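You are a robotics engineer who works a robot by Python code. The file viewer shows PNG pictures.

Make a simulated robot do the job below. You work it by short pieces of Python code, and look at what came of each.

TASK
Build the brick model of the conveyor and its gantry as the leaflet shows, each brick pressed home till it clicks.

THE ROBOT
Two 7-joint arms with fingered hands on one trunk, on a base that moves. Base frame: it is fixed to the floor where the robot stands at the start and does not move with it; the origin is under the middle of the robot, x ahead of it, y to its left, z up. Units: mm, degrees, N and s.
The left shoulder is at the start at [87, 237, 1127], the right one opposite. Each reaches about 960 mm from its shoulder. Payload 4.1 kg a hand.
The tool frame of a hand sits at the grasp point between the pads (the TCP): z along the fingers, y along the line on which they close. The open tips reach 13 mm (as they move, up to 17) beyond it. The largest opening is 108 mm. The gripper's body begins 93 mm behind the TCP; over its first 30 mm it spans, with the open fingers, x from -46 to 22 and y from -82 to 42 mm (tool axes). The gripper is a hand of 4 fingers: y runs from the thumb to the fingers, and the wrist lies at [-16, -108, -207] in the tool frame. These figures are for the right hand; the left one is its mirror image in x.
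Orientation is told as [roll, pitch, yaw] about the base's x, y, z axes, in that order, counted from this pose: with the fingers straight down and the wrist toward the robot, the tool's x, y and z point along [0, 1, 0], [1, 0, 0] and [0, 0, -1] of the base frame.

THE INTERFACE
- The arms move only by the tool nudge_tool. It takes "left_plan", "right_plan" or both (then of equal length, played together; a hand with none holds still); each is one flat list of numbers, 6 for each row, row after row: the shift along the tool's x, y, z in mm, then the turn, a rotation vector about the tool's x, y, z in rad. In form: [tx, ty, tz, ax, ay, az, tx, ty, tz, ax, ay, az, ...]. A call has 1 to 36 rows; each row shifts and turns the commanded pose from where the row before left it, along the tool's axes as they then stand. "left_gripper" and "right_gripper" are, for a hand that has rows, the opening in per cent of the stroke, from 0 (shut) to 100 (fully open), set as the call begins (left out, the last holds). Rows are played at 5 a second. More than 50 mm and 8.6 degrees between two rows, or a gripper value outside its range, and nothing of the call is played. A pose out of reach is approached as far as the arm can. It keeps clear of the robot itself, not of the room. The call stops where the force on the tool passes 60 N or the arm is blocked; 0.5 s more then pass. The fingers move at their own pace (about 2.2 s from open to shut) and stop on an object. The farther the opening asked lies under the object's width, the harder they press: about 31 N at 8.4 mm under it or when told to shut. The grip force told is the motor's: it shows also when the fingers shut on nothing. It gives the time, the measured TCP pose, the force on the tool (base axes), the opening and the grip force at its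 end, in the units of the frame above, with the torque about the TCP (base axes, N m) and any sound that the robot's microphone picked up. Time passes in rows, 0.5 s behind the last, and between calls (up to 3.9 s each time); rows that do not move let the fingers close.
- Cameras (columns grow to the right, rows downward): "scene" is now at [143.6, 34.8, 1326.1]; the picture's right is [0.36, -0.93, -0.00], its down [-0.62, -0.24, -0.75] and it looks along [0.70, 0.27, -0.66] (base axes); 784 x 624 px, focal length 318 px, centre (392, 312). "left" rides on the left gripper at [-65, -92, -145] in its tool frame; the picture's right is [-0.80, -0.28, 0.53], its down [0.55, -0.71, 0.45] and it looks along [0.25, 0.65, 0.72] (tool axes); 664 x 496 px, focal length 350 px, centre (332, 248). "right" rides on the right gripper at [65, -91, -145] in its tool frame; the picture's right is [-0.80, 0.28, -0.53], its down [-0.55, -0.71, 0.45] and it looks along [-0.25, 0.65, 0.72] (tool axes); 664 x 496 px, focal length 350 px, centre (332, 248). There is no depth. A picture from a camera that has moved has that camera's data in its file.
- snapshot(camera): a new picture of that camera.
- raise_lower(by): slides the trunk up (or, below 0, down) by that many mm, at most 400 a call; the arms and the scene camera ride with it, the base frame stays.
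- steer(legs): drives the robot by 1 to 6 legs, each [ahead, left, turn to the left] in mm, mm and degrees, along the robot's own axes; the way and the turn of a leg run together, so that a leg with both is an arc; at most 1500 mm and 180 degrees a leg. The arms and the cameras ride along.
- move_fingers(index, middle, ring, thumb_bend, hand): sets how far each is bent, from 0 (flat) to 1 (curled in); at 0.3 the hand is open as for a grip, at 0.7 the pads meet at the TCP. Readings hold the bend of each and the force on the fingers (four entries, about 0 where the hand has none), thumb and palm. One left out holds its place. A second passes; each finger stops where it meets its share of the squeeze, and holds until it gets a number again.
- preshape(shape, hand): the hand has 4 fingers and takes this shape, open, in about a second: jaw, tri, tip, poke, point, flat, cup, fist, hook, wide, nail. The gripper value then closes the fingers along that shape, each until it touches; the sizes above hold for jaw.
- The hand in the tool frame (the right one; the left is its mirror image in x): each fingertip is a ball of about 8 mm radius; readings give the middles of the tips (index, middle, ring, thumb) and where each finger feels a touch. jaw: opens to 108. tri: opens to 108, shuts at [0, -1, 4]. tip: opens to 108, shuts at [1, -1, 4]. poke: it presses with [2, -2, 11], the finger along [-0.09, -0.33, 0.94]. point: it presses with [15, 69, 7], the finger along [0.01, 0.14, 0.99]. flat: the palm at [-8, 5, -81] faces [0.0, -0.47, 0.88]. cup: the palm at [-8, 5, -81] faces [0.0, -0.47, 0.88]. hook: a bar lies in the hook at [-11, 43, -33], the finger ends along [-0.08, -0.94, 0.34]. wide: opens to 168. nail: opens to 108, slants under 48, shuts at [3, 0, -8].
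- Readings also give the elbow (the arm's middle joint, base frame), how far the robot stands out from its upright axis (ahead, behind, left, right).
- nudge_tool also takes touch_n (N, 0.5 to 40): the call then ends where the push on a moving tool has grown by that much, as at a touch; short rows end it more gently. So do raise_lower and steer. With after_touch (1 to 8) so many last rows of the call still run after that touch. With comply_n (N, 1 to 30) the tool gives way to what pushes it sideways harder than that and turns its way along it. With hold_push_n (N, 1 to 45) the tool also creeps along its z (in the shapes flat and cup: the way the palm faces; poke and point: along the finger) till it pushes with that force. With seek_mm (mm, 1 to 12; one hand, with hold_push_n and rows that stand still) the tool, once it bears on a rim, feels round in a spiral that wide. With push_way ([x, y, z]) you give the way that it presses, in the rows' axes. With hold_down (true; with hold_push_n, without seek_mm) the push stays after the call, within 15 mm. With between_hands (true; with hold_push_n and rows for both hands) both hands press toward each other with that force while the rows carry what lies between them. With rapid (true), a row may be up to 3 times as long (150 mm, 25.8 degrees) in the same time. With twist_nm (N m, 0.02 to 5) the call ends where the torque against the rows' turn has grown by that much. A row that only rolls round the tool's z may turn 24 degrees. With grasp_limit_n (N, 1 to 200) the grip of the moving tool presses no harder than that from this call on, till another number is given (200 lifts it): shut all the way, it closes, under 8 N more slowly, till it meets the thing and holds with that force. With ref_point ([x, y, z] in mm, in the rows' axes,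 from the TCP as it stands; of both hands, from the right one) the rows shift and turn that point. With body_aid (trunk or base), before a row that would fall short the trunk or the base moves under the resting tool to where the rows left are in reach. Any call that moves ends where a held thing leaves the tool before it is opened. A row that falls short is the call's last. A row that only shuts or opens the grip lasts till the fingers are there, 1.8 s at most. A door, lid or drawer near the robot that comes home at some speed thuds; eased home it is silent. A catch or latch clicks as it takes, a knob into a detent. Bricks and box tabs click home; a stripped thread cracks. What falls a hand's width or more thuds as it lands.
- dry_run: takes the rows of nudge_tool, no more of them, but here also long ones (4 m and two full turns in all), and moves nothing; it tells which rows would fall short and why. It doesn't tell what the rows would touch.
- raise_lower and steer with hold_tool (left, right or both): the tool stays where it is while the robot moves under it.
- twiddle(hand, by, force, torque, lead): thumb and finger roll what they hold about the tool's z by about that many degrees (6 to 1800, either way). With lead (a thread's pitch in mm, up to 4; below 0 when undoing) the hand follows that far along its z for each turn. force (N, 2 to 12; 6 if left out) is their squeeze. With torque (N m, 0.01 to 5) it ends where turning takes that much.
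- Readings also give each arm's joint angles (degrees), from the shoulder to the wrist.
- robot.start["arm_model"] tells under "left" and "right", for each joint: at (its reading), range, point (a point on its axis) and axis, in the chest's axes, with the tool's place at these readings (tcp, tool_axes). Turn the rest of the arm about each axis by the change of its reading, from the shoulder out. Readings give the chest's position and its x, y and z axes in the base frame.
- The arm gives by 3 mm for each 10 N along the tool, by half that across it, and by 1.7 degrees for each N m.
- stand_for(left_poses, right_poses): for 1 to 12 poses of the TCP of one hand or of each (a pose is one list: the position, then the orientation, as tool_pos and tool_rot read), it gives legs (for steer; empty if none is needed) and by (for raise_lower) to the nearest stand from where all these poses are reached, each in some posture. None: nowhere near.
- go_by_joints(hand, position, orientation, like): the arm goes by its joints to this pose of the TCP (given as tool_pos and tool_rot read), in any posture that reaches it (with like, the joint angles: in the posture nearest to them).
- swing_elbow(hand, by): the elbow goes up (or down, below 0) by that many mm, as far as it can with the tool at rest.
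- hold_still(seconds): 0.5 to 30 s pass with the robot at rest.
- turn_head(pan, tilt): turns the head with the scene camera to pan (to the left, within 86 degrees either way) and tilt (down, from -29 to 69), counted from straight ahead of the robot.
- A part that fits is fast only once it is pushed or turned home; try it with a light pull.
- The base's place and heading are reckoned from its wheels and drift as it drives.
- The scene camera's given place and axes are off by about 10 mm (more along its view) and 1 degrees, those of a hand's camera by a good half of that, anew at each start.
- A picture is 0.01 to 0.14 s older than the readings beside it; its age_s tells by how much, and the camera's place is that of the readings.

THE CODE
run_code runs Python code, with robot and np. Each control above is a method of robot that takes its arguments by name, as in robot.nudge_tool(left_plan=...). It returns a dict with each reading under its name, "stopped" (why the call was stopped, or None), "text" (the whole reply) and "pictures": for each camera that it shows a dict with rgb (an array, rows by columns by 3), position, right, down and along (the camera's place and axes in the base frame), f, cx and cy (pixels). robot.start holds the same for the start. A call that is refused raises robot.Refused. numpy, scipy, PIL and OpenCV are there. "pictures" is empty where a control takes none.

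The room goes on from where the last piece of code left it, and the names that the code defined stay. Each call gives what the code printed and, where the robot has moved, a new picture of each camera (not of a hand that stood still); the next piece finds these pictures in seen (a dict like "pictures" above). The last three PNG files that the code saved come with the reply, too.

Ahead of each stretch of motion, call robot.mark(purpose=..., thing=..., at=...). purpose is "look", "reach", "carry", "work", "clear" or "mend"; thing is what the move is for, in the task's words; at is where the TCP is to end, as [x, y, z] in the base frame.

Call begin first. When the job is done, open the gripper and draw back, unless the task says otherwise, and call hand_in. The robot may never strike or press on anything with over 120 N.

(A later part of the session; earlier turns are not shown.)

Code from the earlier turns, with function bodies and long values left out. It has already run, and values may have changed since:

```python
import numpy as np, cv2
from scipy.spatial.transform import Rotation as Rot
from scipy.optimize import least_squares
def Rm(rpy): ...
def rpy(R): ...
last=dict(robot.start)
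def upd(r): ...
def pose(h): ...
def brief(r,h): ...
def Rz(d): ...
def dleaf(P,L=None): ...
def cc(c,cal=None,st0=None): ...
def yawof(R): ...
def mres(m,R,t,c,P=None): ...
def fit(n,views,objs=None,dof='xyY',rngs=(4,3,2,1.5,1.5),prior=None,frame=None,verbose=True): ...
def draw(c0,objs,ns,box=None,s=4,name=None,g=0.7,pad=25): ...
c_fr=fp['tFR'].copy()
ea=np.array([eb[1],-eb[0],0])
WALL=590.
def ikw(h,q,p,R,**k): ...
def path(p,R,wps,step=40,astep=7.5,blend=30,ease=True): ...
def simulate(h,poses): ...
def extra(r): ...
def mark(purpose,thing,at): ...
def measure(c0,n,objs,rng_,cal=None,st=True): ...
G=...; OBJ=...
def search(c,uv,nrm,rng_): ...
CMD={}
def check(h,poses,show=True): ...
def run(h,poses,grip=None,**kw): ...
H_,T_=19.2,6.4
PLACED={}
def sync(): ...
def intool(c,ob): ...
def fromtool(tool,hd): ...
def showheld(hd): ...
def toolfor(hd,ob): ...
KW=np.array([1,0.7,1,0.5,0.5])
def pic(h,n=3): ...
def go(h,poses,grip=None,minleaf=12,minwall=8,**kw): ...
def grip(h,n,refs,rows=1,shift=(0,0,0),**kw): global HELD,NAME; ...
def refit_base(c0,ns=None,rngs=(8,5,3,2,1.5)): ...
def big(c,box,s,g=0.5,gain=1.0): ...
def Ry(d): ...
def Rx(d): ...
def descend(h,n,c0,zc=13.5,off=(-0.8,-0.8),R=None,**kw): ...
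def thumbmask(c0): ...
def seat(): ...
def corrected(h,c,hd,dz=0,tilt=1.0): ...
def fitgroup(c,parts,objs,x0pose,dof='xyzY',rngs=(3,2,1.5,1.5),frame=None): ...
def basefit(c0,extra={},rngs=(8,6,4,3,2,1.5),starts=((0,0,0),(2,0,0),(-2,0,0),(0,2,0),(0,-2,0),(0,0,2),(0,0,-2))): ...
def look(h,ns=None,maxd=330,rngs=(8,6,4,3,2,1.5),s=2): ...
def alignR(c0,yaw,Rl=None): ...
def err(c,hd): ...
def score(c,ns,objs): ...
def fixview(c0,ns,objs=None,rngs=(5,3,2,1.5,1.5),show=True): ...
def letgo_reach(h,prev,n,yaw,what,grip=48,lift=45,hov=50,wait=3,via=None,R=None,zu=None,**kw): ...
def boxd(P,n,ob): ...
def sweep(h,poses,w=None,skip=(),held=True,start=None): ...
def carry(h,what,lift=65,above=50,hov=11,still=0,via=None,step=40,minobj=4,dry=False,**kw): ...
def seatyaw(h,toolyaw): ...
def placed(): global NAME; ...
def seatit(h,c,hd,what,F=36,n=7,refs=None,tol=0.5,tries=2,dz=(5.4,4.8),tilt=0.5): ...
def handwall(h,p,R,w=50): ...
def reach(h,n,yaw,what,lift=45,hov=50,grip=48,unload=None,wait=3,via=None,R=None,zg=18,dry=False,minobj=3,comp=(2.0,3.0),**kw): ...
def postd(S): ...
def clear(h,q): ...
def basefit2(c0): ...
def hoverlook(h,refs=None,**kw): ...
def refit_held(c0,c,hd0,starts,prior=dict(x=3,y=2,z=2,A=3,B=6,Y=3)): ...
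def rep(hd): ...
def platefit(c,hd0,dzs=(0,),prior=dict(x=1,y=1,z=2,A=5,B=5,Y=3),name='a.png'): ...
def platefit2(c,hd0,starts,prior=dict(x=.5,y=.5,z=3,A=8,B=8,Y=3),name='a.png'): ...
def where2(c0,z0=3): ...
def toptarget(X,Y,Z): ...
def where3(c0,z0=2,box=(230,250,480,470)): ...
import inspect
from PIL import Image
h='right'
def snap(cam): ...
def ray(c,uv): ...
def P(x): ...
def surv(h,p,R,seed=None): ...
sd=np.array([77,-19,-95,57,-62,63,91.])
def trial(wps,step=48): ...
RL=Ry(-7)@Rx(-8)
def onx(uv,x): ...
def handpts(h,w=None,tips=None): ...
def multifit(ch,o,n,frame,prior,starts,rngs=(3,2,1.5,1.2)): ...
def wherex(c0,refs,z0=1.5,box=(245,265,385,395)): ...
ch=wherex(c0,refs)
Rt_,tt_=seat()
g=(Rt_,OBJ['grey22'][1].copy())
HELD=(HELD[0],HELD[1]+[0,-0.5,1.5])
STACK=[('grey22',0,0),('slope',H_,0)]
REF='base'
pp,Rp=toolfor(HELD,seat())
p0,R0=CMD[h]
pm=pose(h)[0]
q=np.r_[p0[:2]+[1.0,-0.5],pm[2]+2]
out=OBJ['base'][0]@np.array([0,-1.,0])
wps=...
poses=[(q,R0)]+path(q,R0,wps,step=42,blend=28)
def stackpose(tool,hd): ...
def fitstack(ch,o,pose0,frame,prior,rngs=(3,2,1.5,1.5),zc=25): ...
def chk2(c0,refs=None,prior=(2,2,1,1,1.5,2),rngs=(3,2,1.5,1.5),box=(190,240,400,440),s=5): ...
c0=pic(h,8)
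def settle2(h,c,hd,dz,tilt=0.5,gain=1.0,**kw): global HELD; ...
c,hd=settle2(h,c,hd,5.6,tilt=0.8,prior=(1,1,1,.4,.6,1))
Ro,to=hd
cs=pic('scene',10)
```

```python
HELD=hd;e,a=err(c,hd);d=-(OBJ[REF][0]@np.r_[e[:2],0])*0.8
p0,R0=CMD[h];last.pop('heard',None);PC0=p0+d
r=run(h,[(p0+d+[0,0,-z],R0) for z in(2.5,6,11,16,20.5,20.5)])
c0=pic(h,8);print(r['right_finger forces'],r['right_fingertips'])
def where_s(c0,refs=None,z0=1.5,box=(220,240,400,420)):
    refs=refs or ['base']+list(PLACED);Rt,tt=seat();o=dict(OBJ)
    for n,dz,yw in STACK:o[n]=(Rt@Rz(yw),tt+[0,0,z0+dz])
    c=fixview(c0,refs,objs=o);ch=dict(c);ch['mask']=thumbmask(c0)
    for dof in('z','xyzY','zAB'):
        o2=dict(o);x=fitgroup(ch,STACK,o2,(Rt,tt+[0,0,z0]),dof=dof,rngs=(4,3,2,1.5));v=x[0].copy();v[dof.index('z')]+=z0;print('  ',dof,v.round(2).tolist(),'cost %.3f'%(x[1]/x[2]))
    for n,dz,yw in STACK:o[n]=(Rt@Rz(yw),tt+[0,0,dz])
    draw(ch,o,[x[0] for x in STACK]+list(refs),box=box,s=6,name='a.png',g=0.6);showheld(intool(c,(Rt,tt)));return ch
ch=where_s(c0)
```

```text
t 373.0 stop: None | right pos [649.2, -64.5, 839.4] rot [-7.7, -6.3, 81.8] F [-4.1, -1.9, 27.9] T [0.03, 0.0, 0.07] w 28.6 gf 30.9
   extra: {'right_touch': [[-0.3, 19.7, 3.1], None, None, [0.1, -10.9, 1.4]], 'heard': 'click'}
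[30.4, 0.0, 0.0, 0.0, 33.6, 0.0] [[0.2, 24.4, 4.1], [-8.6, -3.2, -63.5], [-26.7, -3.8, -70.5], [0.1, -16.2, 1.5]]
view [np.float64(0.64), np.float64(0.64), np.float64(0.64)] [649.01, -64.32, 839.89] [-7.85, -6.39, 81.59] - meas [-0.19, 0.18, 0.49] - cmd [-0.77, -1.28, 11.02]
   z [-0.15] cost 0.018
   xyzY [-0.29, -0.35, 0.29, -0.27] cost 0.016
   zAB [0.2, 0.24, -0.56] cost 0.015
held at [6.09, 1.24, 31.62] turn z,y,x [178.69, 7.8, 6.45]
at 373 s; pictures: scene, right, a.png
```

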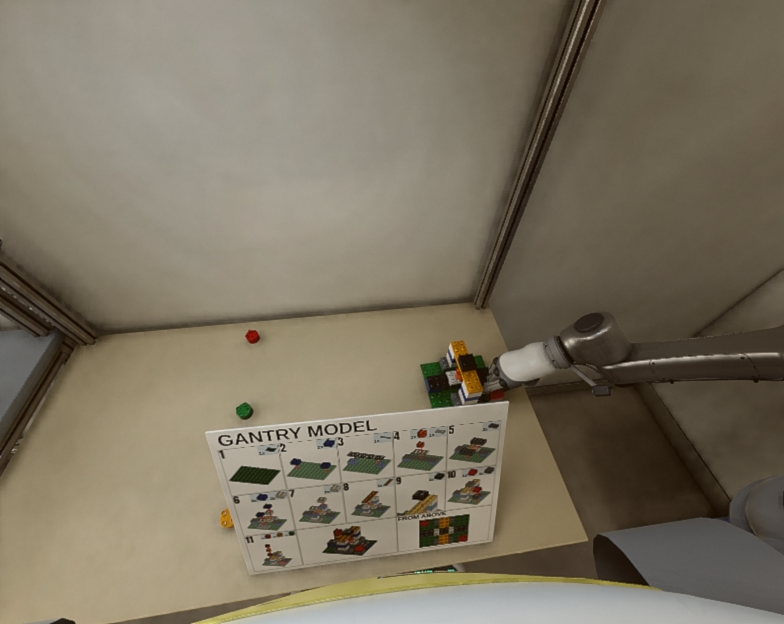

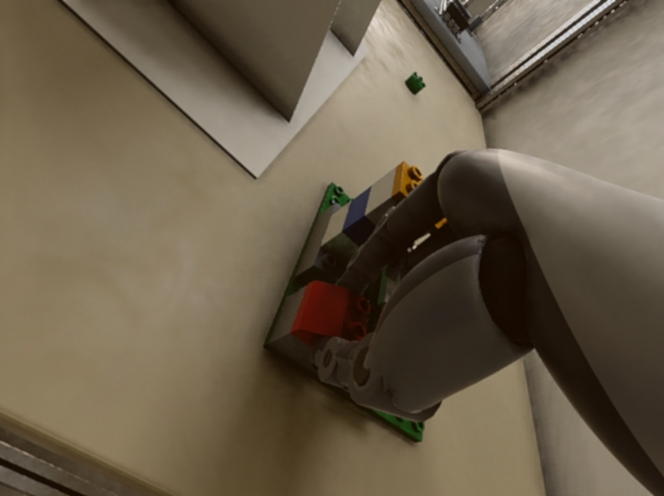

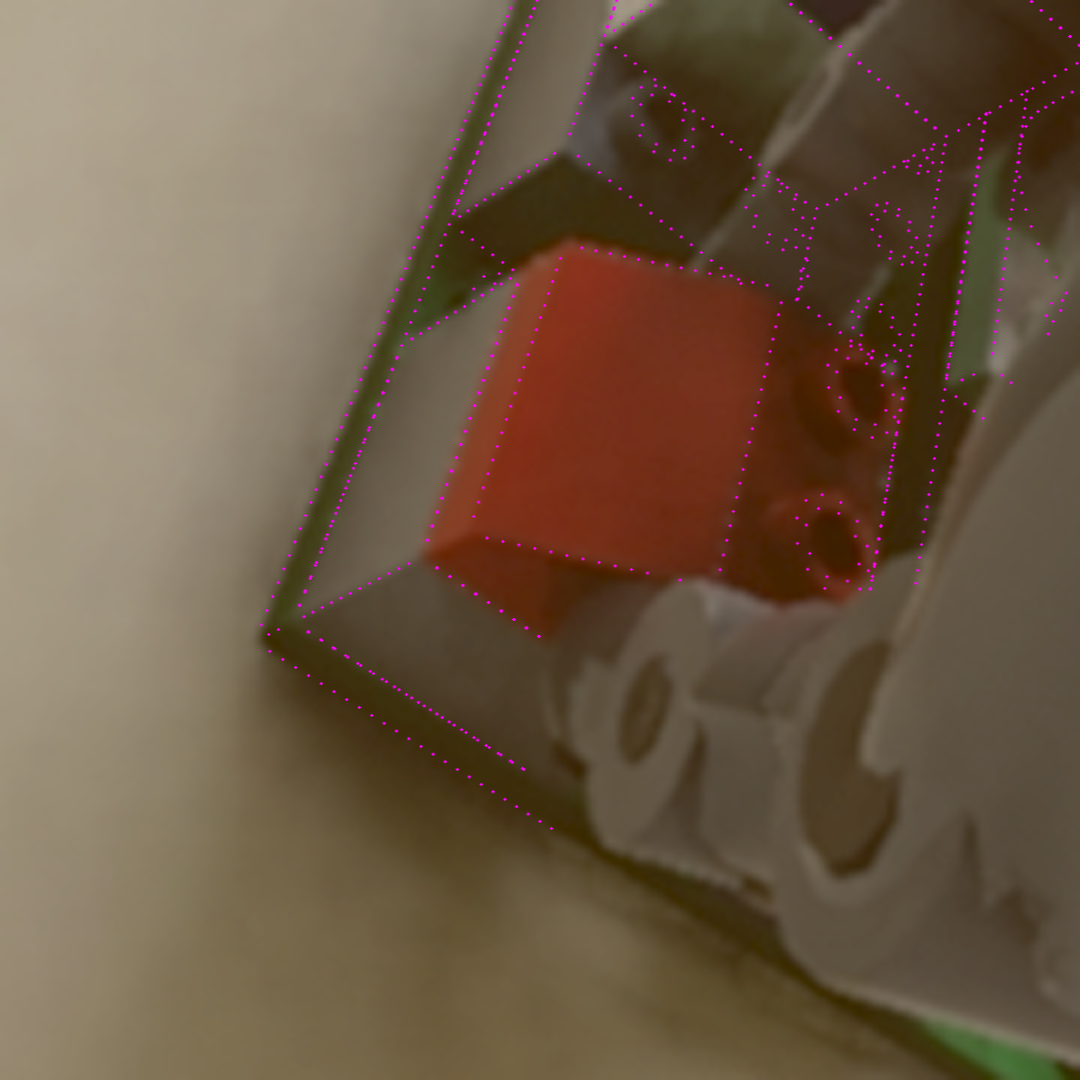

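```python
PLACED['grey22']=(-48,-64,0,0);PLACED['slope']=(-48,-64,H_,0);sync();NAME=None
TRI=np.array([[9,32,4],[-9.5,32,4],[-27,-6,-62],[-3,-32,3.]])
def hp_tri(w=48):
    sh=last['right_shape'];last['right_shape']='tri';P=handpts('right',w=w);last['right_shape']=sh;return P
P_,r_=hp_tri()
PALM=np.array([[x,y,z] for x in(-48,23) for y in(-40,35) for z in(-85,-120)],float)
def hw(p,R):
    W=P_@R.T+p;a=(WALL-(W-c_fr)@ea-r_).min();W=PALM@R.T+p;return min(a,(WALL-(W-c_fr)@ea).min())
def hl(p,R):
    W=P_@R.T+p;return min((dleaf(W)-r_).min(),dleaf(PALM@R.T+p).min())
sdr=np.array([76,2,-120,42,-12,26,80.])
for yaw in(0,22,45,67,90,112):
  for ln,tl in((0,0),(-10,0),(-18,0)):
    R=Rm([0,0,yaw])@Ry(ln)@Rx(tl);p=OBJ['red'][1]+[0,0,17];q,ok=ikw(h,sdr,p,R,it=150);c_=clear(h,q)
    print('red',yaw,ln,ok,'handwall %.0f armwall %.0f leaf %.0f'%(hw(p,R),c_[2],c_[0]),'elbow',c_[4].round(),q.round())
for yaw in(140,150,160,170):
  for ln in(0,5):
    R=Rm([0,0,yaw])@Ry(ln);p=OBJ['yellow'][1]+[0,0,17];print('yellow',yaw,ln,'hand-leaf %.0f'%hl(p,R),end='');surv(h,p,R,sd)
```

```text
red 0 0 True handwall 5 armwall 21 leaf 70 elbow [ 653.  236. 1191.] [  80.  -21. -130.   35.   70.  -39.   95.]
red 0 -10 False handwall 6 armwall 31 leaf 45 elbow [ 651.  209. 1159.] [  71.  -17. -100.   39.   41.  -57.   82.]
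red 0 -18 False handwall 7 armwall 48 leaf 10 elbow [ 630.  219. 1132.] [ 64. -20. -89.  38.  24. -67.  75.]
red 22 0 True handwall 10 armwall 22 leaf 102 elbow [ 672.  225. 1226.] [  88.  -19. -145.   44.   73.  -16.   92.]
red 22 -10 True handwall 13 armwall 26 leaf 79 elbow [ 659.  235. 1202.] [  83.  -21. -135.   38.   70.  -31.   78.]
red 22 -18 False handwall 16 armwall 33 leaf 31 elbow [ 638.  230. 1153.] [  71.  -21. -108.   32.   43.  -46.   63.]
red 45 0 False handwall 12 armwall 24 leaf 45 elbow [ 654.  196. 1155.] [  74.  -17. -145.   11.   -4.   24.  139.]
red 45 -10 True handwall 25 armwall 33 leaf 107 elbow [ 676.  213. 1221.] [  86.  -17. -141.   43.   67.  -11.   68.]
red 45 -18 True handwall 32 armwall 38 leaf 97 elbow [ 674.  207. 1209.] [  83.  -16. -134.   44.   53.  -22.   69.]
red 67 0 False handwall 17 armwall 46 leaf 80 elbow [ 680.  150. 1177.] [  75.   -8. -121.   27.  -15.   26.  111.]
red 67 -10 False handwall 32 armwall 41 leaf 55 elbow [ 661.  190. 1162.] [  75.  -16. -144.   16.    7.   24.  105.]
red 67 -18 True handwall 45 armwall 48 leaf 86 elbow [ 675.  184. 1189.] [  79.  -14. -140.   28.   -4.   11.  109.]
red 90 0 False handwall 17 armwall 43 leaf 117 elbow [ 703.   94. 1215.] [  79.    2. -120.   42.  -12.   30.   89.]
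red 90 -10 False handwall 32 armwall 55 leaf 39 elbow [ 653.  191. 1148.] [  71.  -15. -124.   10.   -9.   39.   82.]
red 90 -18 False handwall 45 armwall 60 leaf 61 elbow [ 668.  165. 1160.] [  73.  -11. -121.   22.   -9.   28.   77.]
red 112 0 False handwall 7 armwall 33 leaf 33 elbow [ 651.  185. 1141.] [  69.  -15. -124.    4.   -3.   60.   65.]
red 112 -10 False handwall 21 armwall 34 leaf 46 elbow [ 660.  172. 1148.] [  70.  -12. -121.   10.   -6.   53.   59.]
red 112 -18 False handwall 31 armwall 41 leaf 60 elbow [ 669.  154. 1155.] [  71.   -9. -112.   18.  -17.   44.   57.]
yellow 140 0 hand-leaf 31    983:-49(7) 994:-57(6) 1026:-55(5) 1073:-23(5) 1127:-7(19) 1178:-7(19) 1221:-7(19) 1254:-7(19) 1281:-7(19) 1305:-7(19) | q [  91.  -14. -129.   75.   -9.   26.   69.] wall 250
yellow 140 5 hand-leaf 38    995:-42(7) 1013:-52(5) 1047:-50(5) 1093:-8(5) 1143:5(19) 1191:5(19) 1232:5(19) 1265:5(19) 1294:5(19) | q [  87.  -15. -125.   68.  -21.   36.   80.] wall 247
yellow 150 0 hand-leaf 34    995:-44(7) 1012:-50(5) 1046:-52(5) 1092:-10(5) 1143:8(19) 1192:8(19) 1233:8(19) 1268:8(19) 1297:8(19) | q [  87.  -15. -125.   68.  -22.   38.   71.] wall 249
yellow 150 5 hand-leaf 41    1011:-52(6) 1024:-48(5) 1044:-65(5) 1069:-47(5) 1097:-12(5) 1128:22(19) 1160:22(19) 1190:22(19) 1219:22(19) 1245:22(19) 1268:22(19) | q [  82.  -16. -119.   60.  -34.   48.   80.] wall 247
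yellow 160 0 hand-leaf 29    1011:-50(6) 1024:-49(6) 1043:-66(5) 1068:-49(5) 1097:-13(5) 1129:22(5) 1161:26(13) 1192:27(13) 1221:28(19) 1247:28(19) 1270:28(19) | q [  82.  -16. -119.   61.  -36.   50.   70.] wall 248
yellow 160 5 hand-leaf 36    1037:-51(6) 1055:-60(5) 1078:-48(5) 1104:-14(5) 1132:18(5) 1162:37(18) 1191:37(18) 1219:37(18) 1244:37(18) | q [  79.  -19. -116.   54.  -40.   58.   75.] wall 253
yellow 170 0 hand-leaf 25    1036:-53(6) 1054:-59(5) 1077:-49(5) 1104:-15(5) 1133:18(5) 1163:28(18) 1192:28(18) 1221:28(18) 1247:28(18) | q [  79.  -19. -116.   55.  -42.   60.   65.] wall 254
yellow 170 5 hand-leaf 31    1068:-52(5) 1077:-53(5) 1088:-43(5) 1099:-29(5) 1111:-14(5) 1124:1(5) 1137:13(6) 1150:24(6) 1164:36(6) 1177:36(21) 1190:36(21) 1202:36(21) | q [  76.  -21. -113.   48.  -47.   68.   69.] wall 261
at 373 s; pictures: none, as the robot has not moved
```

```python
p0,R0=CMD[h];pm=pose(h)[0];q0=np.r_[p0[:2]+[-0.5,-1.0],pm[2]+2.0];print(p0,pm)
RY=Rm([0,0,164])@Ry(5);py=OBJ['yellow'][1]+[0,0,17]
wps=[(q0+out*1+[0,0,26],R0),(q0+out*22+[0,0,62],R0),(np.r_[(q0+out*16)[:2],950],R0),(np.array([715,70,950.]),Rm([0,0,95])@Ry(-4)@Rx(-4)),(np.array([765,360,905.]),Rm([0,0,132])@Ry(2)),(np.array([690,525,868.]),Rm([0,0,156])@Ry(5)),(py+[12,4,32],RY)]
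poses=[(q0,R0)]*3+path(q0,R0,wps,step=42,blend=28)
for x,(p,R) in zip(simulate(h,poses),poses):print(p.round(),rpy(R).round(),x[0],'leaf %.0f(%d) wall %.0f'%x[1:4],'hl %.0f'%hl(p,R),'elbow',x[5].round(),x[6].round())
sweep(h,poses,w=38,start=(q0,R0));check(h,poses)
P_,r_=hp_tri(108);print('open',hl(py+[12,4,32],RY));P_,r_=hp_tri(48);print('at grasp',hl(py,RY));surv(h,py,RY,sd);
```

```text
[649.8 -63.  828.9] [649.2 -64.5 839.4]
[649. -64. 841.] [-8. -6. 82.] True leaf 149(18) wall 212 hl 130 elbow [ 405. -309. 1265.] [ 44.  78. -97. 102. -25.  25.  51.]
[649. -64. 841.] [-8. -6. 82.] True leaf 149(18) wall 212 hl 130 elbow [ 405. -309. 1265.] [ 44.  78. -97. 102. -25.  25.  51.]
[649. -64. 841.] [-8. -6. 82.] True leaf 149(18) wall 212 hl 130 elbow [ 405. -309. 1265.] [ 44.  78. -97. 102. -25.  25.  51.]
[649. -65. 862.] [-8. -6. 82.] True leaf 141(18) wall 213 hl 122 elbow [ 401. -312. 1281.] [ 46.  81. -98. 105. -26.  26.  53.]
[647. -81. 898.] [-8. -6. 82.] True leaf 136(18) wall 216 hl 118 elbow [ 387. -316. 1311.] [ 49.  85. -98. 107. -27.  29.  55.]
[647. -80. 936.] [-8. -6. 82.] True leaf 122(18) wall 216 hl 108 elbow [ 377. -317. 1337.] [ 53.  89. -99. 110. -29.  31.  59.]
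[659. -54. 950.] [-7. -6. 84.] True leaf 108(18) wall 199 hl 95 elbow [ 399. -313. 1340.] [  59.   87. -101.  112.  -33.   31.   66.]
[676. -17. 950.] [-6. -5. 87.] True leaf 101(18) wall 179 hl 89 elbow [ 439. -305. 1334.] [  64.   81. -104.  111.  -37.   31.   73.]
[693.  21. 950.] [-5. -5. 91.] True leaf 107(18) wall 161 hl 98 elbow [ 481. -290. 1329.] [  68.   75. -106.  110.  -40.   31.   78.]
[709.  58. 950.] [-4. -4. 94.] True leaf 105(19) wall 138 hl 108 elbow [ 523. -270. 1325.] [  72.   69. -107.  107.  -41.   31.   82.]
[720.  97. 946.] [-4. -3. 99.] True leaf 98(19) wall 121 hl 111 elbow [ 564. -244. 1321.] [  75.   62. -109.  105.  -42.   32.   85.]
[727. 137. 940.] [ -3.  -3. 104.] True leaf 101(19) wall 121 hl 110 elbow [ 601. -213. 1315.] [  77.   55. -109.  102.  -43.   33.   86.]
[733. 177. 933.] [ -2.  -2. 109.] True leaf 112(19) wall 119 hl 109 elbow [ 634. -177. 1308.] [  79.   48. -110.   99.  -43.   35.   87.]
[740. 217. 927.] [ -1.  -1. 114.] True leaf 123(19) wall 114 hl 109 elbow [ 662. -137. 1300.] [  80.   40. -110.   94.  -42.   38.   87.]
[747. 257. 921.] [ -0.  -1. 119.] True leaf 126(18) wall 109 hl 110 elbow [ 684.  -94. 1291.] [  81.   33. -109.   88.  -41.   41.   86.]
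[754. 296. 915.] [  0.  -1. 124.] True leaf 113(21) wall 100 hl 111 elbow [ 701.  -48. 1281.] [  82.   26. -109.   82.  -40.   45.   84.]
[761. 336. 909.] [  1.  -0. 129.] True leaf 104(21) wall 93 hl 112 elbow [ 711.    1. 1270.] [  83.   18. -109.   74.  -38.   51.   82.]
[758. 375. 902.] [  2.   0. 134.] True leaf 97(21) wall 96 hl 105 elbow [ 715.   48. 1259.] [  83.   11. -109.   67.  -37.   55.   79.]
[742. 411. 894.] [  3.   0. 139.] True leaf 89(21) wall 111 hl 90 elbow [ 712.   91. 1248.] [  83.    4. -109.   61.  -37.   58.   78.]
[725. 448. 885.] [  4.   0. 145.] True leaf 93(18) wall 129 hl 75 elbow [ 704.  136. 1237.] [  83.   -3. -110.   55.  -37.   62.   75.]
[709. 484. 877.] [  4.   0. 150.] True leaf 90(18) wall 148 hl 72 elbow [ 688.  184. 1223.] [  83.  -11. -111.   47.  -36.   66.   72.]
[689. 516. 869.] [  5.   0. 155.] True leaf 93(18) wall 171 hl 80 elbow [ 664.  228. 1208.] [  82.  -19. -113.   37.  -35.   72.   69.]
[654. 523. 862.] [  5.   0. 159.] True leaf 75(18) wall 204 hl 67 elbow [ 663.  232. 1209.] [  82.  -19. -113.   43.  -37.   69.   70.]
[614. 520. 854.] [  5.   0. 162.] True leaf 51(18) wall 237 hl 48 elbow [ 665.  229. 1212.] [  83.  -18. -113.   51.  -39.   65.   72.]
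[594. 518. 851.] [  5.   0. 164.] True leaf 40(19) wall 245 hl 40 elbow [ 665.  229. 1212.] [  83.  -19. -114.   54.  -40.   63.   73.]
   sweep: -1 slope | -1 slope | -1 slope | -2 slope | 11 slope | 36 yplate | 35 black | 28 black | 20 black | 20 black | 32 black | 65 black | 97 kplate | 117 kplate | 146 kplate | 170 green | 134 green | 104 green | 85 green | 63 green | 49 green | 49 green | 39 yellow | 17 yellow | 14 yellow
rows 25 ik True leaf 40 (row 24, part 19) wall 93 end elbow [ 665.  229. 1212.] q [  83.  -19. -114.   54.  -40.   63.   73.] | short: None
open 40.275870318051716
at grasp 34.17881174313112
    1043:-53(6) 1060:-57(5) 1082:-47(5) 1107:-15(5) 1134:17(6) 1162:37(18) 1191:37(18) 1218:37(18) | q [  79.  -20. -117.   52.  -40.   61.   71.] wall 256
at 373 s; pictures: scene
```

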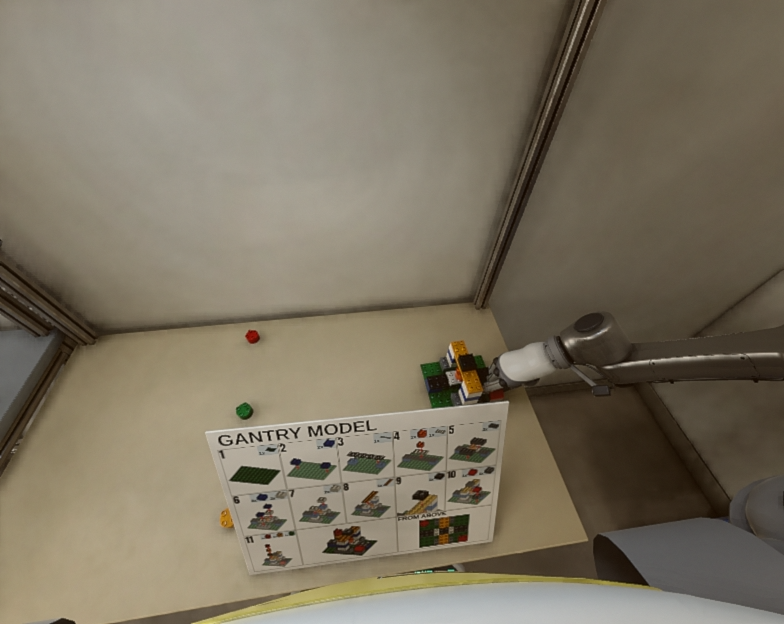

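```python
q0=np.r_[p0[:2]+[0.5,-0.7],pm[2]+1.8]
wps=[(q0+[0,0,34],R0),(q0+out*18+[0,0,66],R0),(np.r_[(q0+out*14)[:2],950],R0),(np.array([715,70,950.]),Rm([0,0,95])@Ry(-4)@Rx(-4)),(np.array([760,350,905.]),Rm([0,0,130])@Ry(1)),(np.array([684,508,868.]),Rm([0,0,153])@Ry(4)),(py+[12,4,32],RY)]
poses=[(q0,R0)]*3+[(q0+[0,0,10],R0),(q0+[0,0,24],R0)]+path(q0+[0,0,24],R0,wps[1:],step=40,blend=28)
sweep(h,poses,w=44,start=(q0,R0))
mark('reach','yellow round brick',py)
go(h,poses,grip=41,minleaf=30)
r=upd(robot.preshape(shape='tri',hand=h));brief(r,h);extra(r)
c0=look(h,['yellow'],rngs=(6,4,3,2,1.5))
```

```text
sweep: 2 whiteA | 2 whiteA | 2 whiteA | 2 yplate | 2 yplate | 7 yplate | 21 yplate | 38 black | 30 black | 23 black | 20 black | 20 black | 38 black | 71 black | 98 kplate | 118 kplate | 146 kplate | 169 green | 136 green | 108 green | 92 green | 72 green | 55 green | 54 green | 33 yellow | 17 yellow | 14 yellow
rows 27 ik True leaf 40 (row 26, part 19) wall 99 end elbow [ 665.  229. 1212.] q [  83.  -19. -114.   54.  -40.   63.   73.] | short: None
t 378.9 stop: None | right pos [593.6, 518.4, 848.4] rot [5.2, 0.1, 164.1] F [-0.6, -1.0, 0.1] T [-0.02, 0.01, 0.02] w 46.7 gf 0.2
   real clear [ 35.  19. 245.] elbow [662.9, 210.2, 1176.7] q [75.3, -16.8, -102.4, 54.3, -57.5, 69.1, 79.9]
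t 379.8 stop: None | right pos [594.1, 518.1, 848.4] rot [5.2, 0.0, 164.1] F [0.3, 0.5, 0.9] T [-0.01, 0.01, 0.02] w 101.8 gf 0.0
yellow moved {'x': 0.79, 'y': 0.23, 'Y': -0.09} at [582.98, 514.49, 801.77] yaw -0.3 inl 0.68 n 164
at 380 s; pictures: scene, right, b.png
```

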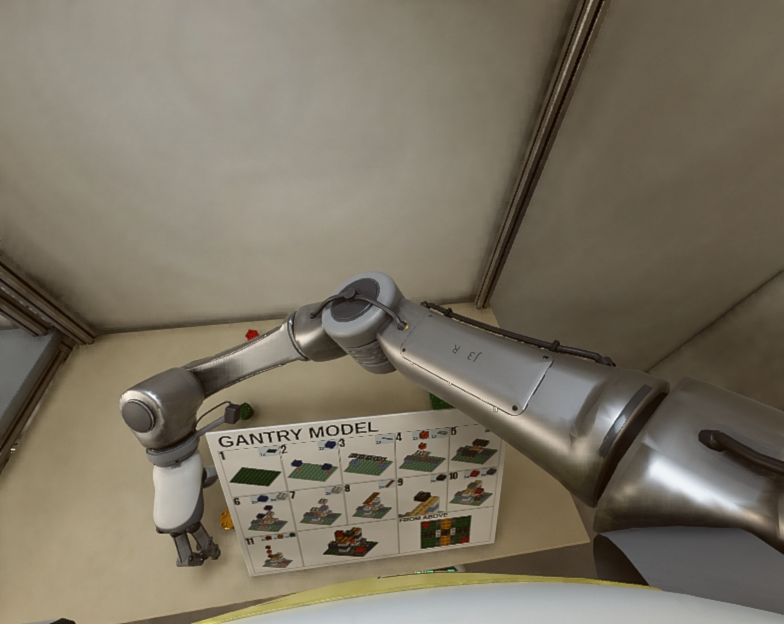

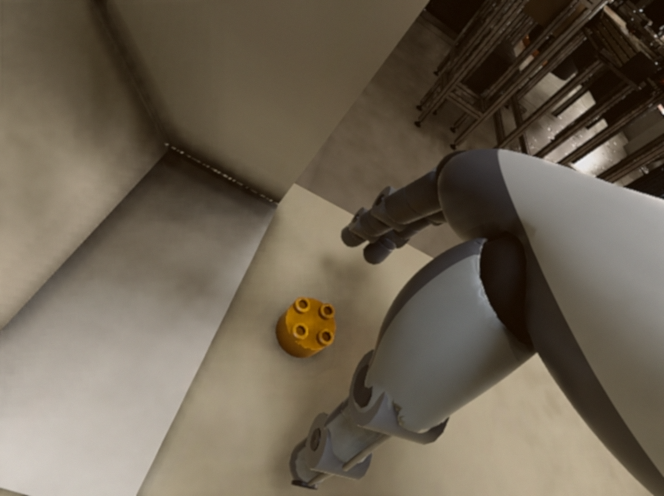

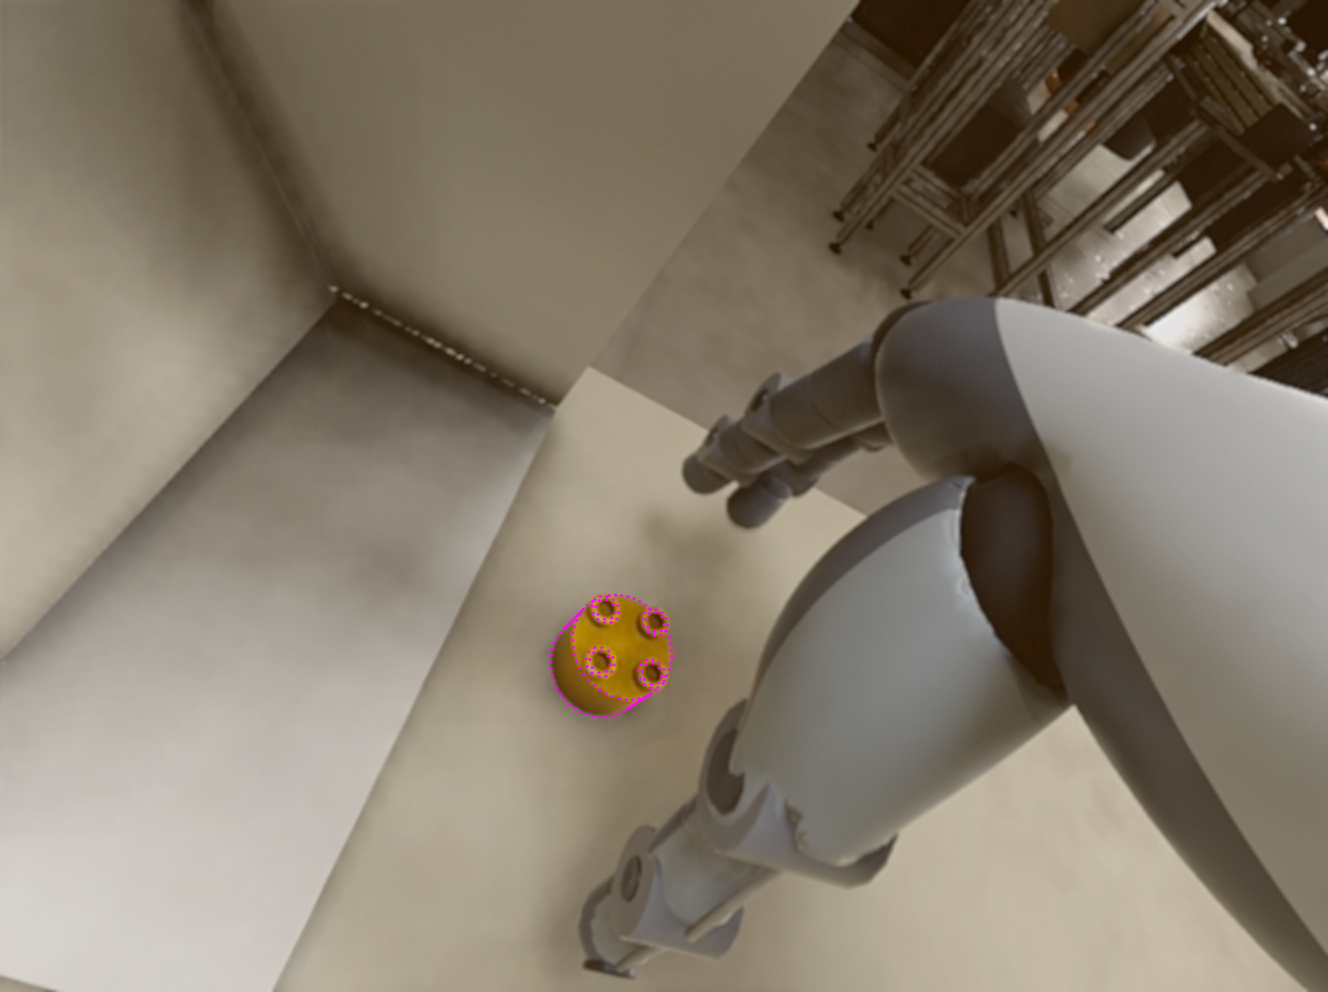

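```python
descend(h,'yellow',c0,zc=13.5,off=(-0.5,0.0),R=alignR(c0,164,RY),grip=44,minleaf=22)
c=grip(h,'yellow',None,rows=3)
print(last['right_finger forces'],last['right_fingertips'],last['right_touch'])
```

```text
rows 3 ik True leaf 38 (row 2, part 18) wall 245 end elbow [ 654.  215. 1157.] q [  72.  -18. -105.   52.  -58.   68.   78.] | short: None
t 381.0 stop: None | right pos [583.4, 515.9, 820.2] rot [5.2, 0.0, 164.1] F [0.5, -0.1, 0.7] T [0.02, 0.0, 0.01] w 54.8 gf 0.0
   real clear [ 34.   6. 255.] elbow [652.0, 210.3, 1147.3] q [70.1, -17.8, -102.2, 51.6, -62.3, 69.7, 79.2]
t 383.0 stop: None | right pos [583.4, 516.2, 820.0] rot [5.2, 0.0, 164.1] F [0.3, -0.7, 1.4] T [-0.02, 0.01, -0.01] w 21.6 gf 25.0
   extra: {'left_mean force': [-0.07, 0.05, 0.01], 'right_mean force': [0.2, -0.17, 0.38], 'right_touch': [[7.1, 12.4, 3.5], [-7.5, 11.9, 4.4], None, [-0.2, -17.8, 3.0]]}
yellow moved {'x': 2.11, 'y': 1.73, 'Y': 0.63} at [585.08, 516.22, 801.77] yaw 0.4 inl 0.60 n 79
held at [-1.08, -1.33, 17.94] turn z,y,x [-106.26, -5.2, 0.17]
[13.2, 7.6, 0.0, 0.0, 21.8, 0.0] [[8.2, 16.8, 5.0], [-11.9, 16.3, 2.4], [-27.3, -6.4, -64.4], [-0.5, -23.2, 2.5]] [[7.1, 12.4, 3.5], [-7.5, 11.9, 4.4], None, [-0.2, -17.8, 3.0]]
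at 383 s; pictures: scene, right, b.png
```

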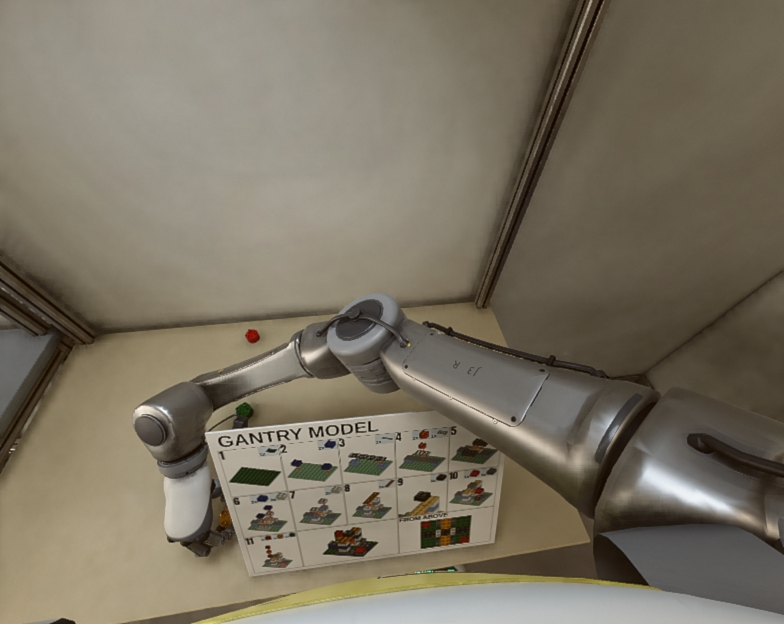

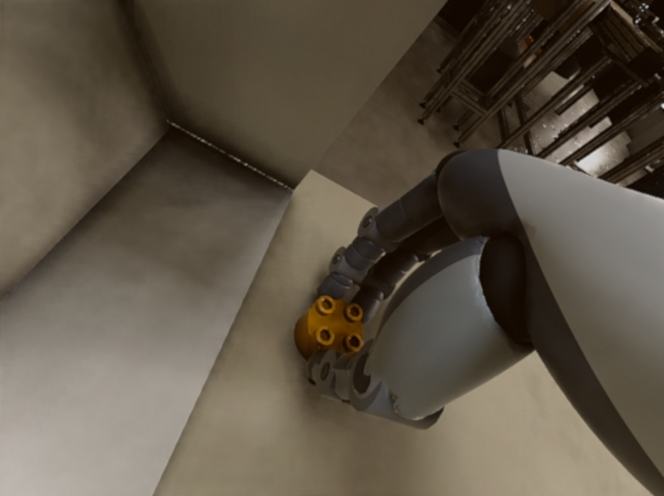

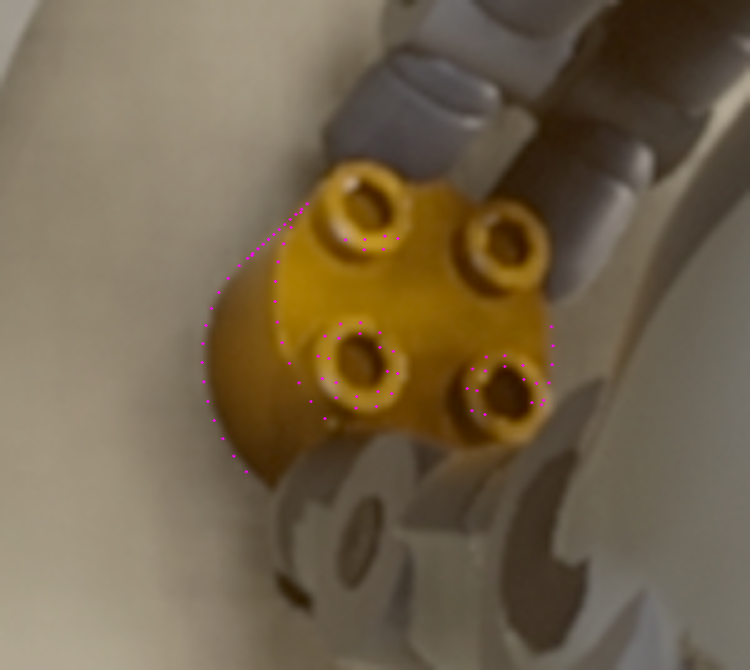

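```python
REF='green';TGT=(0,0,H_,seatyaw(h,95));STACK=[('yellow',0,0)];print(TGT)
pp,Rp=toolfor(HELD,seat());p0,R0=CMD[h];print(pp,rpy(Rp))
wps=[(p0+[4,1,28],R0),(np.array([680,508,866.]),Rm([0,0,148])@Ry(5)),(pp+[-10,0,42],Rp),(pp+[0,0,26],Rp)]
poses=path(p0,R0,wps,step=38,blend=25)
for x,(p,R) in zip(simulate(h,poses),poses):print(p.round(),rpy(R).round(),x[0],'leaf %.0f(%d) wall %.0f'%x[1:4],'hl %.0f'%hl(p,R),'elbow',x[5].round(),x[6].round())
sweep(h,poses);check(h,poses);surv(h,pp,Rp);
```

```text
(0, 0, 19.2, -90)
[781.1 486.8 838.9] [ 5.2 -0.2 94.8]
[586. 516. 839.] [  5.   0. 164.] True leaf 38(18) wall 248 hl 37 elbow [ 659.  209. 1159.] [  72.  -17. -101.   54.  -62.   70.   80.]
[615. 514. 854.] [  5.   0. 159.] True leaf 47(18) wall 230 hl 44 elbow [ 668.  199. 1168.] [ 73. -15. -99.  53. -61.  70.  82.]
[651. 511. 861.] [  5.   0. 153.] True leaf 66(18) wall 201 hl 59 elbow [ 673.  189. 1171.] [ 74. -13. -97.  50. -59.  70.  83.]
[681. 507. 866.] [  5.  -0. 146.] True leaf 75(4) wall 174 hl 74 elbow [ 678.  180. 1174.] [ 74. -11. -95.  48. -58.  69.  85.]
[695. 504. 869.] [  5.  -0. 139.] True leaf 77(4) wall 162 hl 84 elbow [ 683.  164. 1174.] [ 74.  -9. -95.  50. -58.  65.  90.]
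[708. 501. 871.] [  5.  -0. 132.] True leaf 79(4) wall 154 hl 95 elbow [ 687.  149. 1175.] [ 73.  -6. -94.  52. -58.  61.  96.]
[721. 499. 873.] [  5.  -0. 124.] True leaf 82(4) wall 147 hl 105 elbow [ 691.  134. 1176.] [ 73.  -4. -94.  54. -58.  57. 102.]
[733. 496. 875.] [  5.  -0. 117.] True leaf 86(4) wall 141 hl 117 elbow [ 694.  120. 1179.] [ 73.  -2. -94.  56. -59.  52. 108.]
[746. 493. 877.] [  5.  -0. 109.] True leaf 85(19) wall 136 hl 128 elbow [ 697.  107. 1183.] [ 73.  -0. -94.  58. -60.  48. 114.]
[759. 490. 879.] [  5.  -0. 102.] True leaf 83(19) wall 132 hl 137 elbow [ 701.   97. 1188.] [ 74.   2. -94.  60. -61.  43. 121.]
[772. 487. 879.] [ 5. -0. 95.] True leaf 82(19) wall 128 hl 144 elbow [ 703.   89. 1194.] [ 75.   3. -96.  62. -62.  39. 129.]
[781. 487. 865.] [ 5. -0. 95.] True leaf 90(4) wall 121 hl 159 elbow [ 698.   95. 1182.] [ 73.   2. -95.  57. -62.  40. 125.]
   sweep: 133 green | 117 green | 87 green | 63 green | 54 green | 48 green | 42 green | 35 green | 34 green | 34 green | 35 green | 22 green
rows 12 ik True leaf 38 (row 0, part 18) wall 121 end elbow [ 698.   95. 1182.] q [ 73.   2. -95.  57. -62.  40. 125.] | short: None
    1021:-50(5) 1031:-50(5) 1057:-24(5) 1093:10(4) 1135:49(4) 1176:85(4) 1211:101(19) 1241:101(19) 1266:101(19) 1288:101(19) | q [  86.   -2. -124.   63.   -9.   23.   96.] wall 151
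at 383 s; pictures: scene
```

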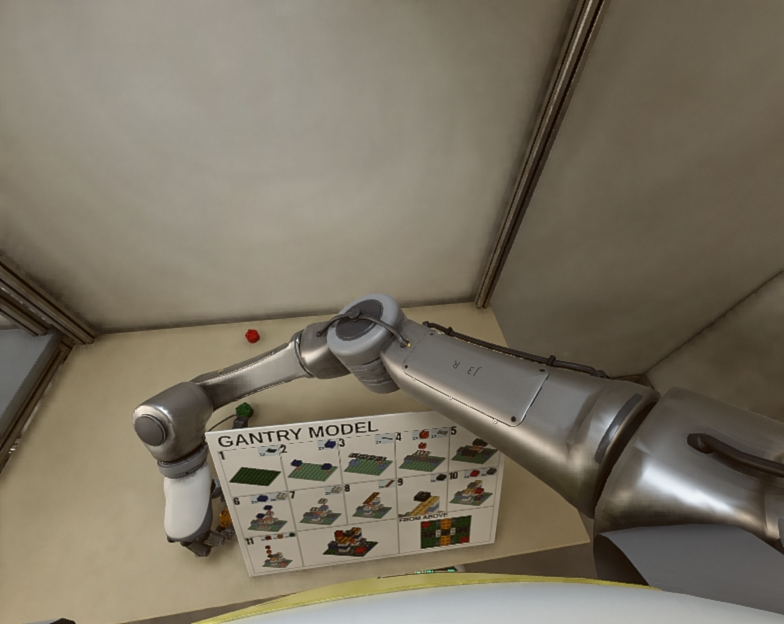

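```python
mark('carry','yellow round brick',pp)
go(h,poses,minleaf=30)
c0=pic(h,8);print('tool',c0['tool'][0],'meas',c0['meas'][0],'cmd',c0['cmd'][0],last['right_finger forces'])
o=dict(OBJ);o[NAME]=fromtool(c0['tool'],HELD);ch=dict(c0);ch['mask']=thumbmask(c0)
g=fitstack(ch,o,o[NAME],c0['tool'][1],(2,2,0.7,.7,.7,4),rngs=(4,3,2,1.5,1.5),zc=14);showheld(HELD);HELD=intool(c0,g);showheld(HELD)
fit('green',[ch],objs=o,rngs=(6,4,3,2,1.5));OBJ['green']=o['green']
print(err(c0,HELD))
draw(ch,o,['green','yellow'],box=(240,275,390,405),s=8,name='a.png',g=0.6)
```

```text
rows 12 ik True leaf 38 (row 0, part 18) wall 121 end elbow [ 698.   95. 1182.] q [ 73.   2. -95.  57. -62.  40. 125.] | short: None
t 386.0 stop: None | right pos [782.0, 486.9, 863.6] rot [5.6, -0.2, 95.0] F [0.4, 1.4, 0.1] T [0.01, -0.04, 0.01] w 20.5 gf 22.0
   extra: {'right_touch': [[8.4, 12.7, 3.8], [-5.8, 12.0, 6.6], None, [0.6, -16.5, 2.8]]}
   real clear [ 87.   4. 122.] elbow [696.3, 94.9, 1175.7] q [72.4, 1.6, -93.9, 57.5, -63.4, 40.6, 126.2]
tool [780.7 486.9 863.6] meas [782.  486.9 863.6] cmd [781.1 486.8 864.9] [14.7, 10.4, 0.0, 0.0, 20.0, 0.0]
stack moved [0.17, 1.33, 2.55, 1.54, 0.04, -1.45] inl 0.47 127
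held at [-1.08, -1.33, 17.94] turn z,y,x [-106.26, -5.2, 0.17]
held at [-0.9, -0.35, 20.49] turn z,y,x [-107.71, -5.18, 1.58]
green moved {'x': -0.07, 'y': -1.68, 'Y': -3.3} at [780.63, 483.79, 801.77] yaw 17.7 inl 0.64 n 84
(array([-0.1,  2.9, 22.1]), np.float64(5.012830824173418))
at 386 s; pictures: scene, right, a.png
```

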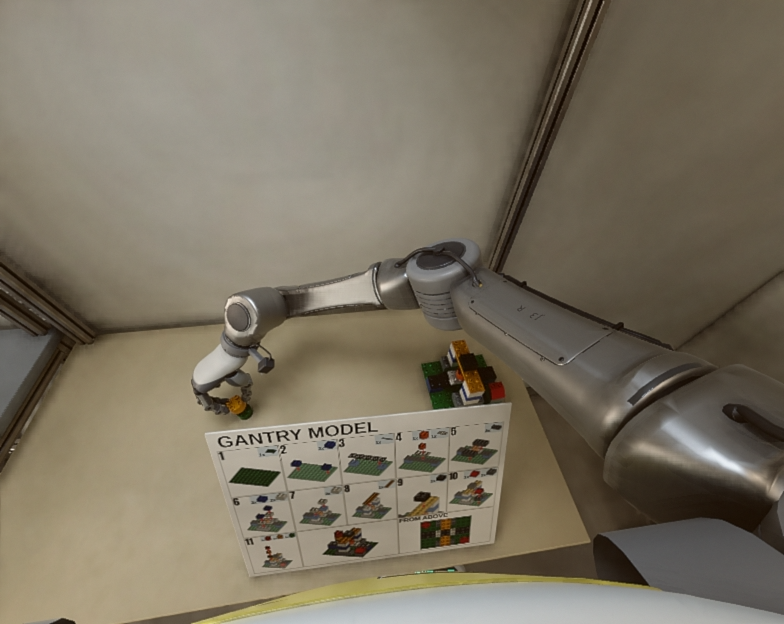

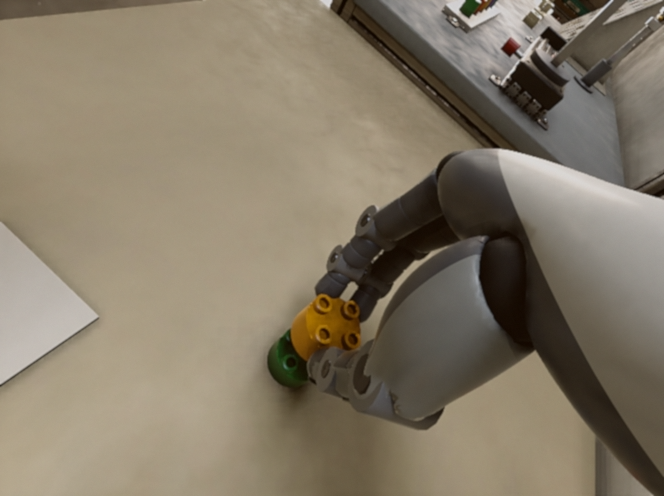

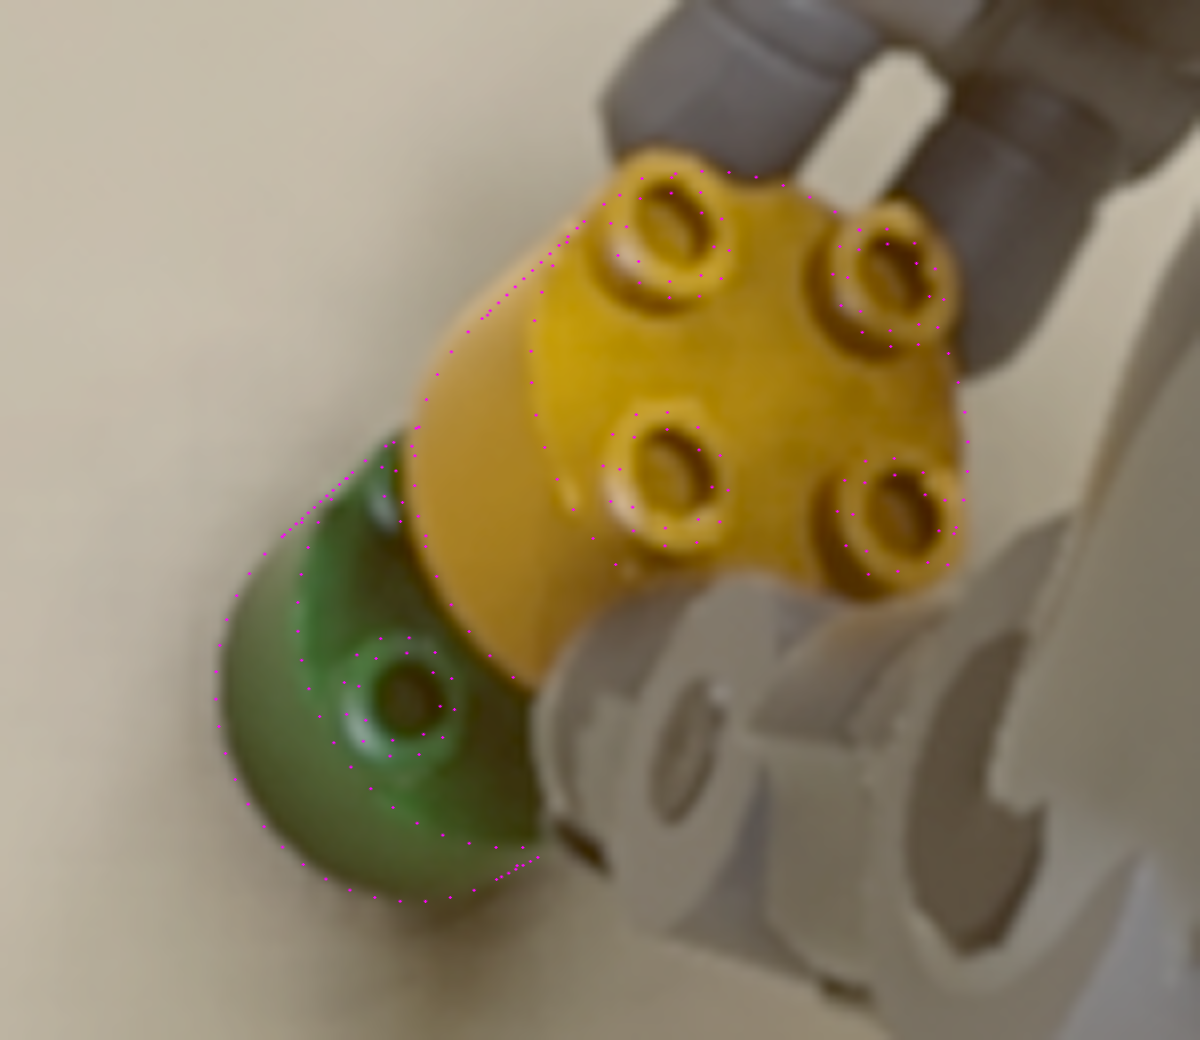

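```python
G0=dict(G);res=[]
import io,contextlib
for hs in(3.5,4.0,4.4,4.8):
  for rs in(4.2,4.5,4.8):
    for ri in(2.5,2.8,3.1):
        G.update(hs=hs,rs=rs,ri=ri);o2=dict(o)
        q=fit('yellow',[ch],objs=o2,dof='xyzABY',prior=dict(x=2,y=2,z=2,A=1,B=1,Y=4),frame=c0['tool'][1],rngs=(2,1.5,1.2),verbose=False)
        q2=fit('green',[ch],objs=o2,rngs=(2,1.5,1.2),verbose=False)
        res.append((round(q,2),round(q2,2),hs,rs,ri,intool(c0,o2['yellow'])[1].round(1).tolist(),round(yawof(o2['yellow'][0]),1),np.degrees(o2['yellow'][0][:2,2]).round(1).tolist(),round(yawof(o2['green'][0]),1)))
G.update(G0)
for x in sorted(res,reverse=True)[:12]:print(x)
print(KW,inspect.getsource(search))
```

```text
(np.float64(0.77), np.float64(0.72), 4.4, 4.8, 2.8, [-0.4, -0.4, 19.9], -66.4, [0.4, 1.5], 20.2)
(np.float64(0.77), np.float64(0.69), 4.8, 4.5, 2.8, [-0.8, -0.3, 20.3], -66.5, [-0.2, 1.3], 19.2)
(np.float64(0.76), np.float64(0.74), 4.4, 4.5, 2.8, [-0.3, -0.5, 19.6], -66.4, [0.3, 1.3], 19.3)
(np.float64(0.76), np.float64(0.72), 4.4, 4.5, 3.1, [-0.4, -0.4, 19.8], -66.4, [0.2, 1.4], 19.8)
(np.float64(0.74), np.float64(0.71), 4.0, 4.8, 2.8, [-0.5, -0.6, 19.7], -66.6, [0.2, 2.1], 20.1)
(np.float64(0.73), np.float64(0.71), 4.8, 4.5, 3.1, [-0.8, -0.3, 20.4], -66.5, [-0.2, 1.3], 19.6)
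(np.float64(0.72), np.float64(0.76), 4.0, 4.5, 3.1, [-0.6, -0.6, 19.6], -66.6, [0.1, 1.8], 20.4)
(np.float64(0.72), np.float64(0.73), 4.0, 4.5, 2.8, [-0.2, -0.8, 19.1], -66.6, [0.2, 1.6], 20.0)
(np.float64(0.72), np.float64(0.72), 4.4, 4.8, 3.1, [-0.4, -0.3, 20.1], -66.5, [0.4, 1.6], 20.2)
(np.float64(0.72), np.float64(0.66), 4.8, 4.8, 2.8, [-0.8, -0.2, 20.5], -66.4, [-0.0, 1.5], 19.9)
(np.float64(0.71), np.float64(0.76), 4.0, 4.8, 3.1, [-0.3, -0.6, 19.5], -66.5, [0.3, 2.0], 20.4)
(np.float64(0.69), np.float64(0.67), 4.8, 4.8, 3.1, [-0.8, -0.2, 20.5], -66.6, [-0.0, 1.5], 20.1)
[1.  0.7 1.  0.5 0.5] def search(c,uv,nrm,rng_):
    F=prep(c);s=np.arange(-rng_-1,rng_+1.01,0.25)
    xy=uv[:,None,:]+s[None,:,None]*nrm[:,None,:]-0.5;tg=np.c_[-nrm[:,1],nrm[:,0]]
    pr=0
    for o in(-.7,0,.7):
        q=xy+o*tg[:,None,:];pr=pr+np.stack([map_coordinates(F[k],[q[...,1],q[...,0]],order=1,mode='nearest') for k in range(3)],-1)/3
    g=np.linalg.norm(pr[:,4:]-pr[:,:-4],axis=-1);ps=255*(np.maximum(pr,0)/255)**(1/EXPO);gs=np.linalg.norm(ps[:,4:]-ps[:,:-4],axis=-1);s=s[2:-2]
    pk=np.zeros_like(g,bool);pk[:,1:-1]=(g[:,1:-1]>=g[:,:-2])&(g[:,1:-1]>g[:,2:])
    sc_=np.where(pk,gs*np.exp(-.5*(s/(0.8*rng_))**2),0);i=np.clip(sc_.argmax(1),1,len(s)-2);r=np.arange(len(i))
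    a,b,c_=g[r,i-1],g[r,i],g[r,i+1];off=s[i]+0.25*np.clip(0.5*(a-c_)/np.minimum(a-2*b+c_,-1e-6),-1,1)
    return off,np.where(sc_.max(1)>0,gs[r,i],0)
at 386 s; pictures: none, as the robot has not moved
```

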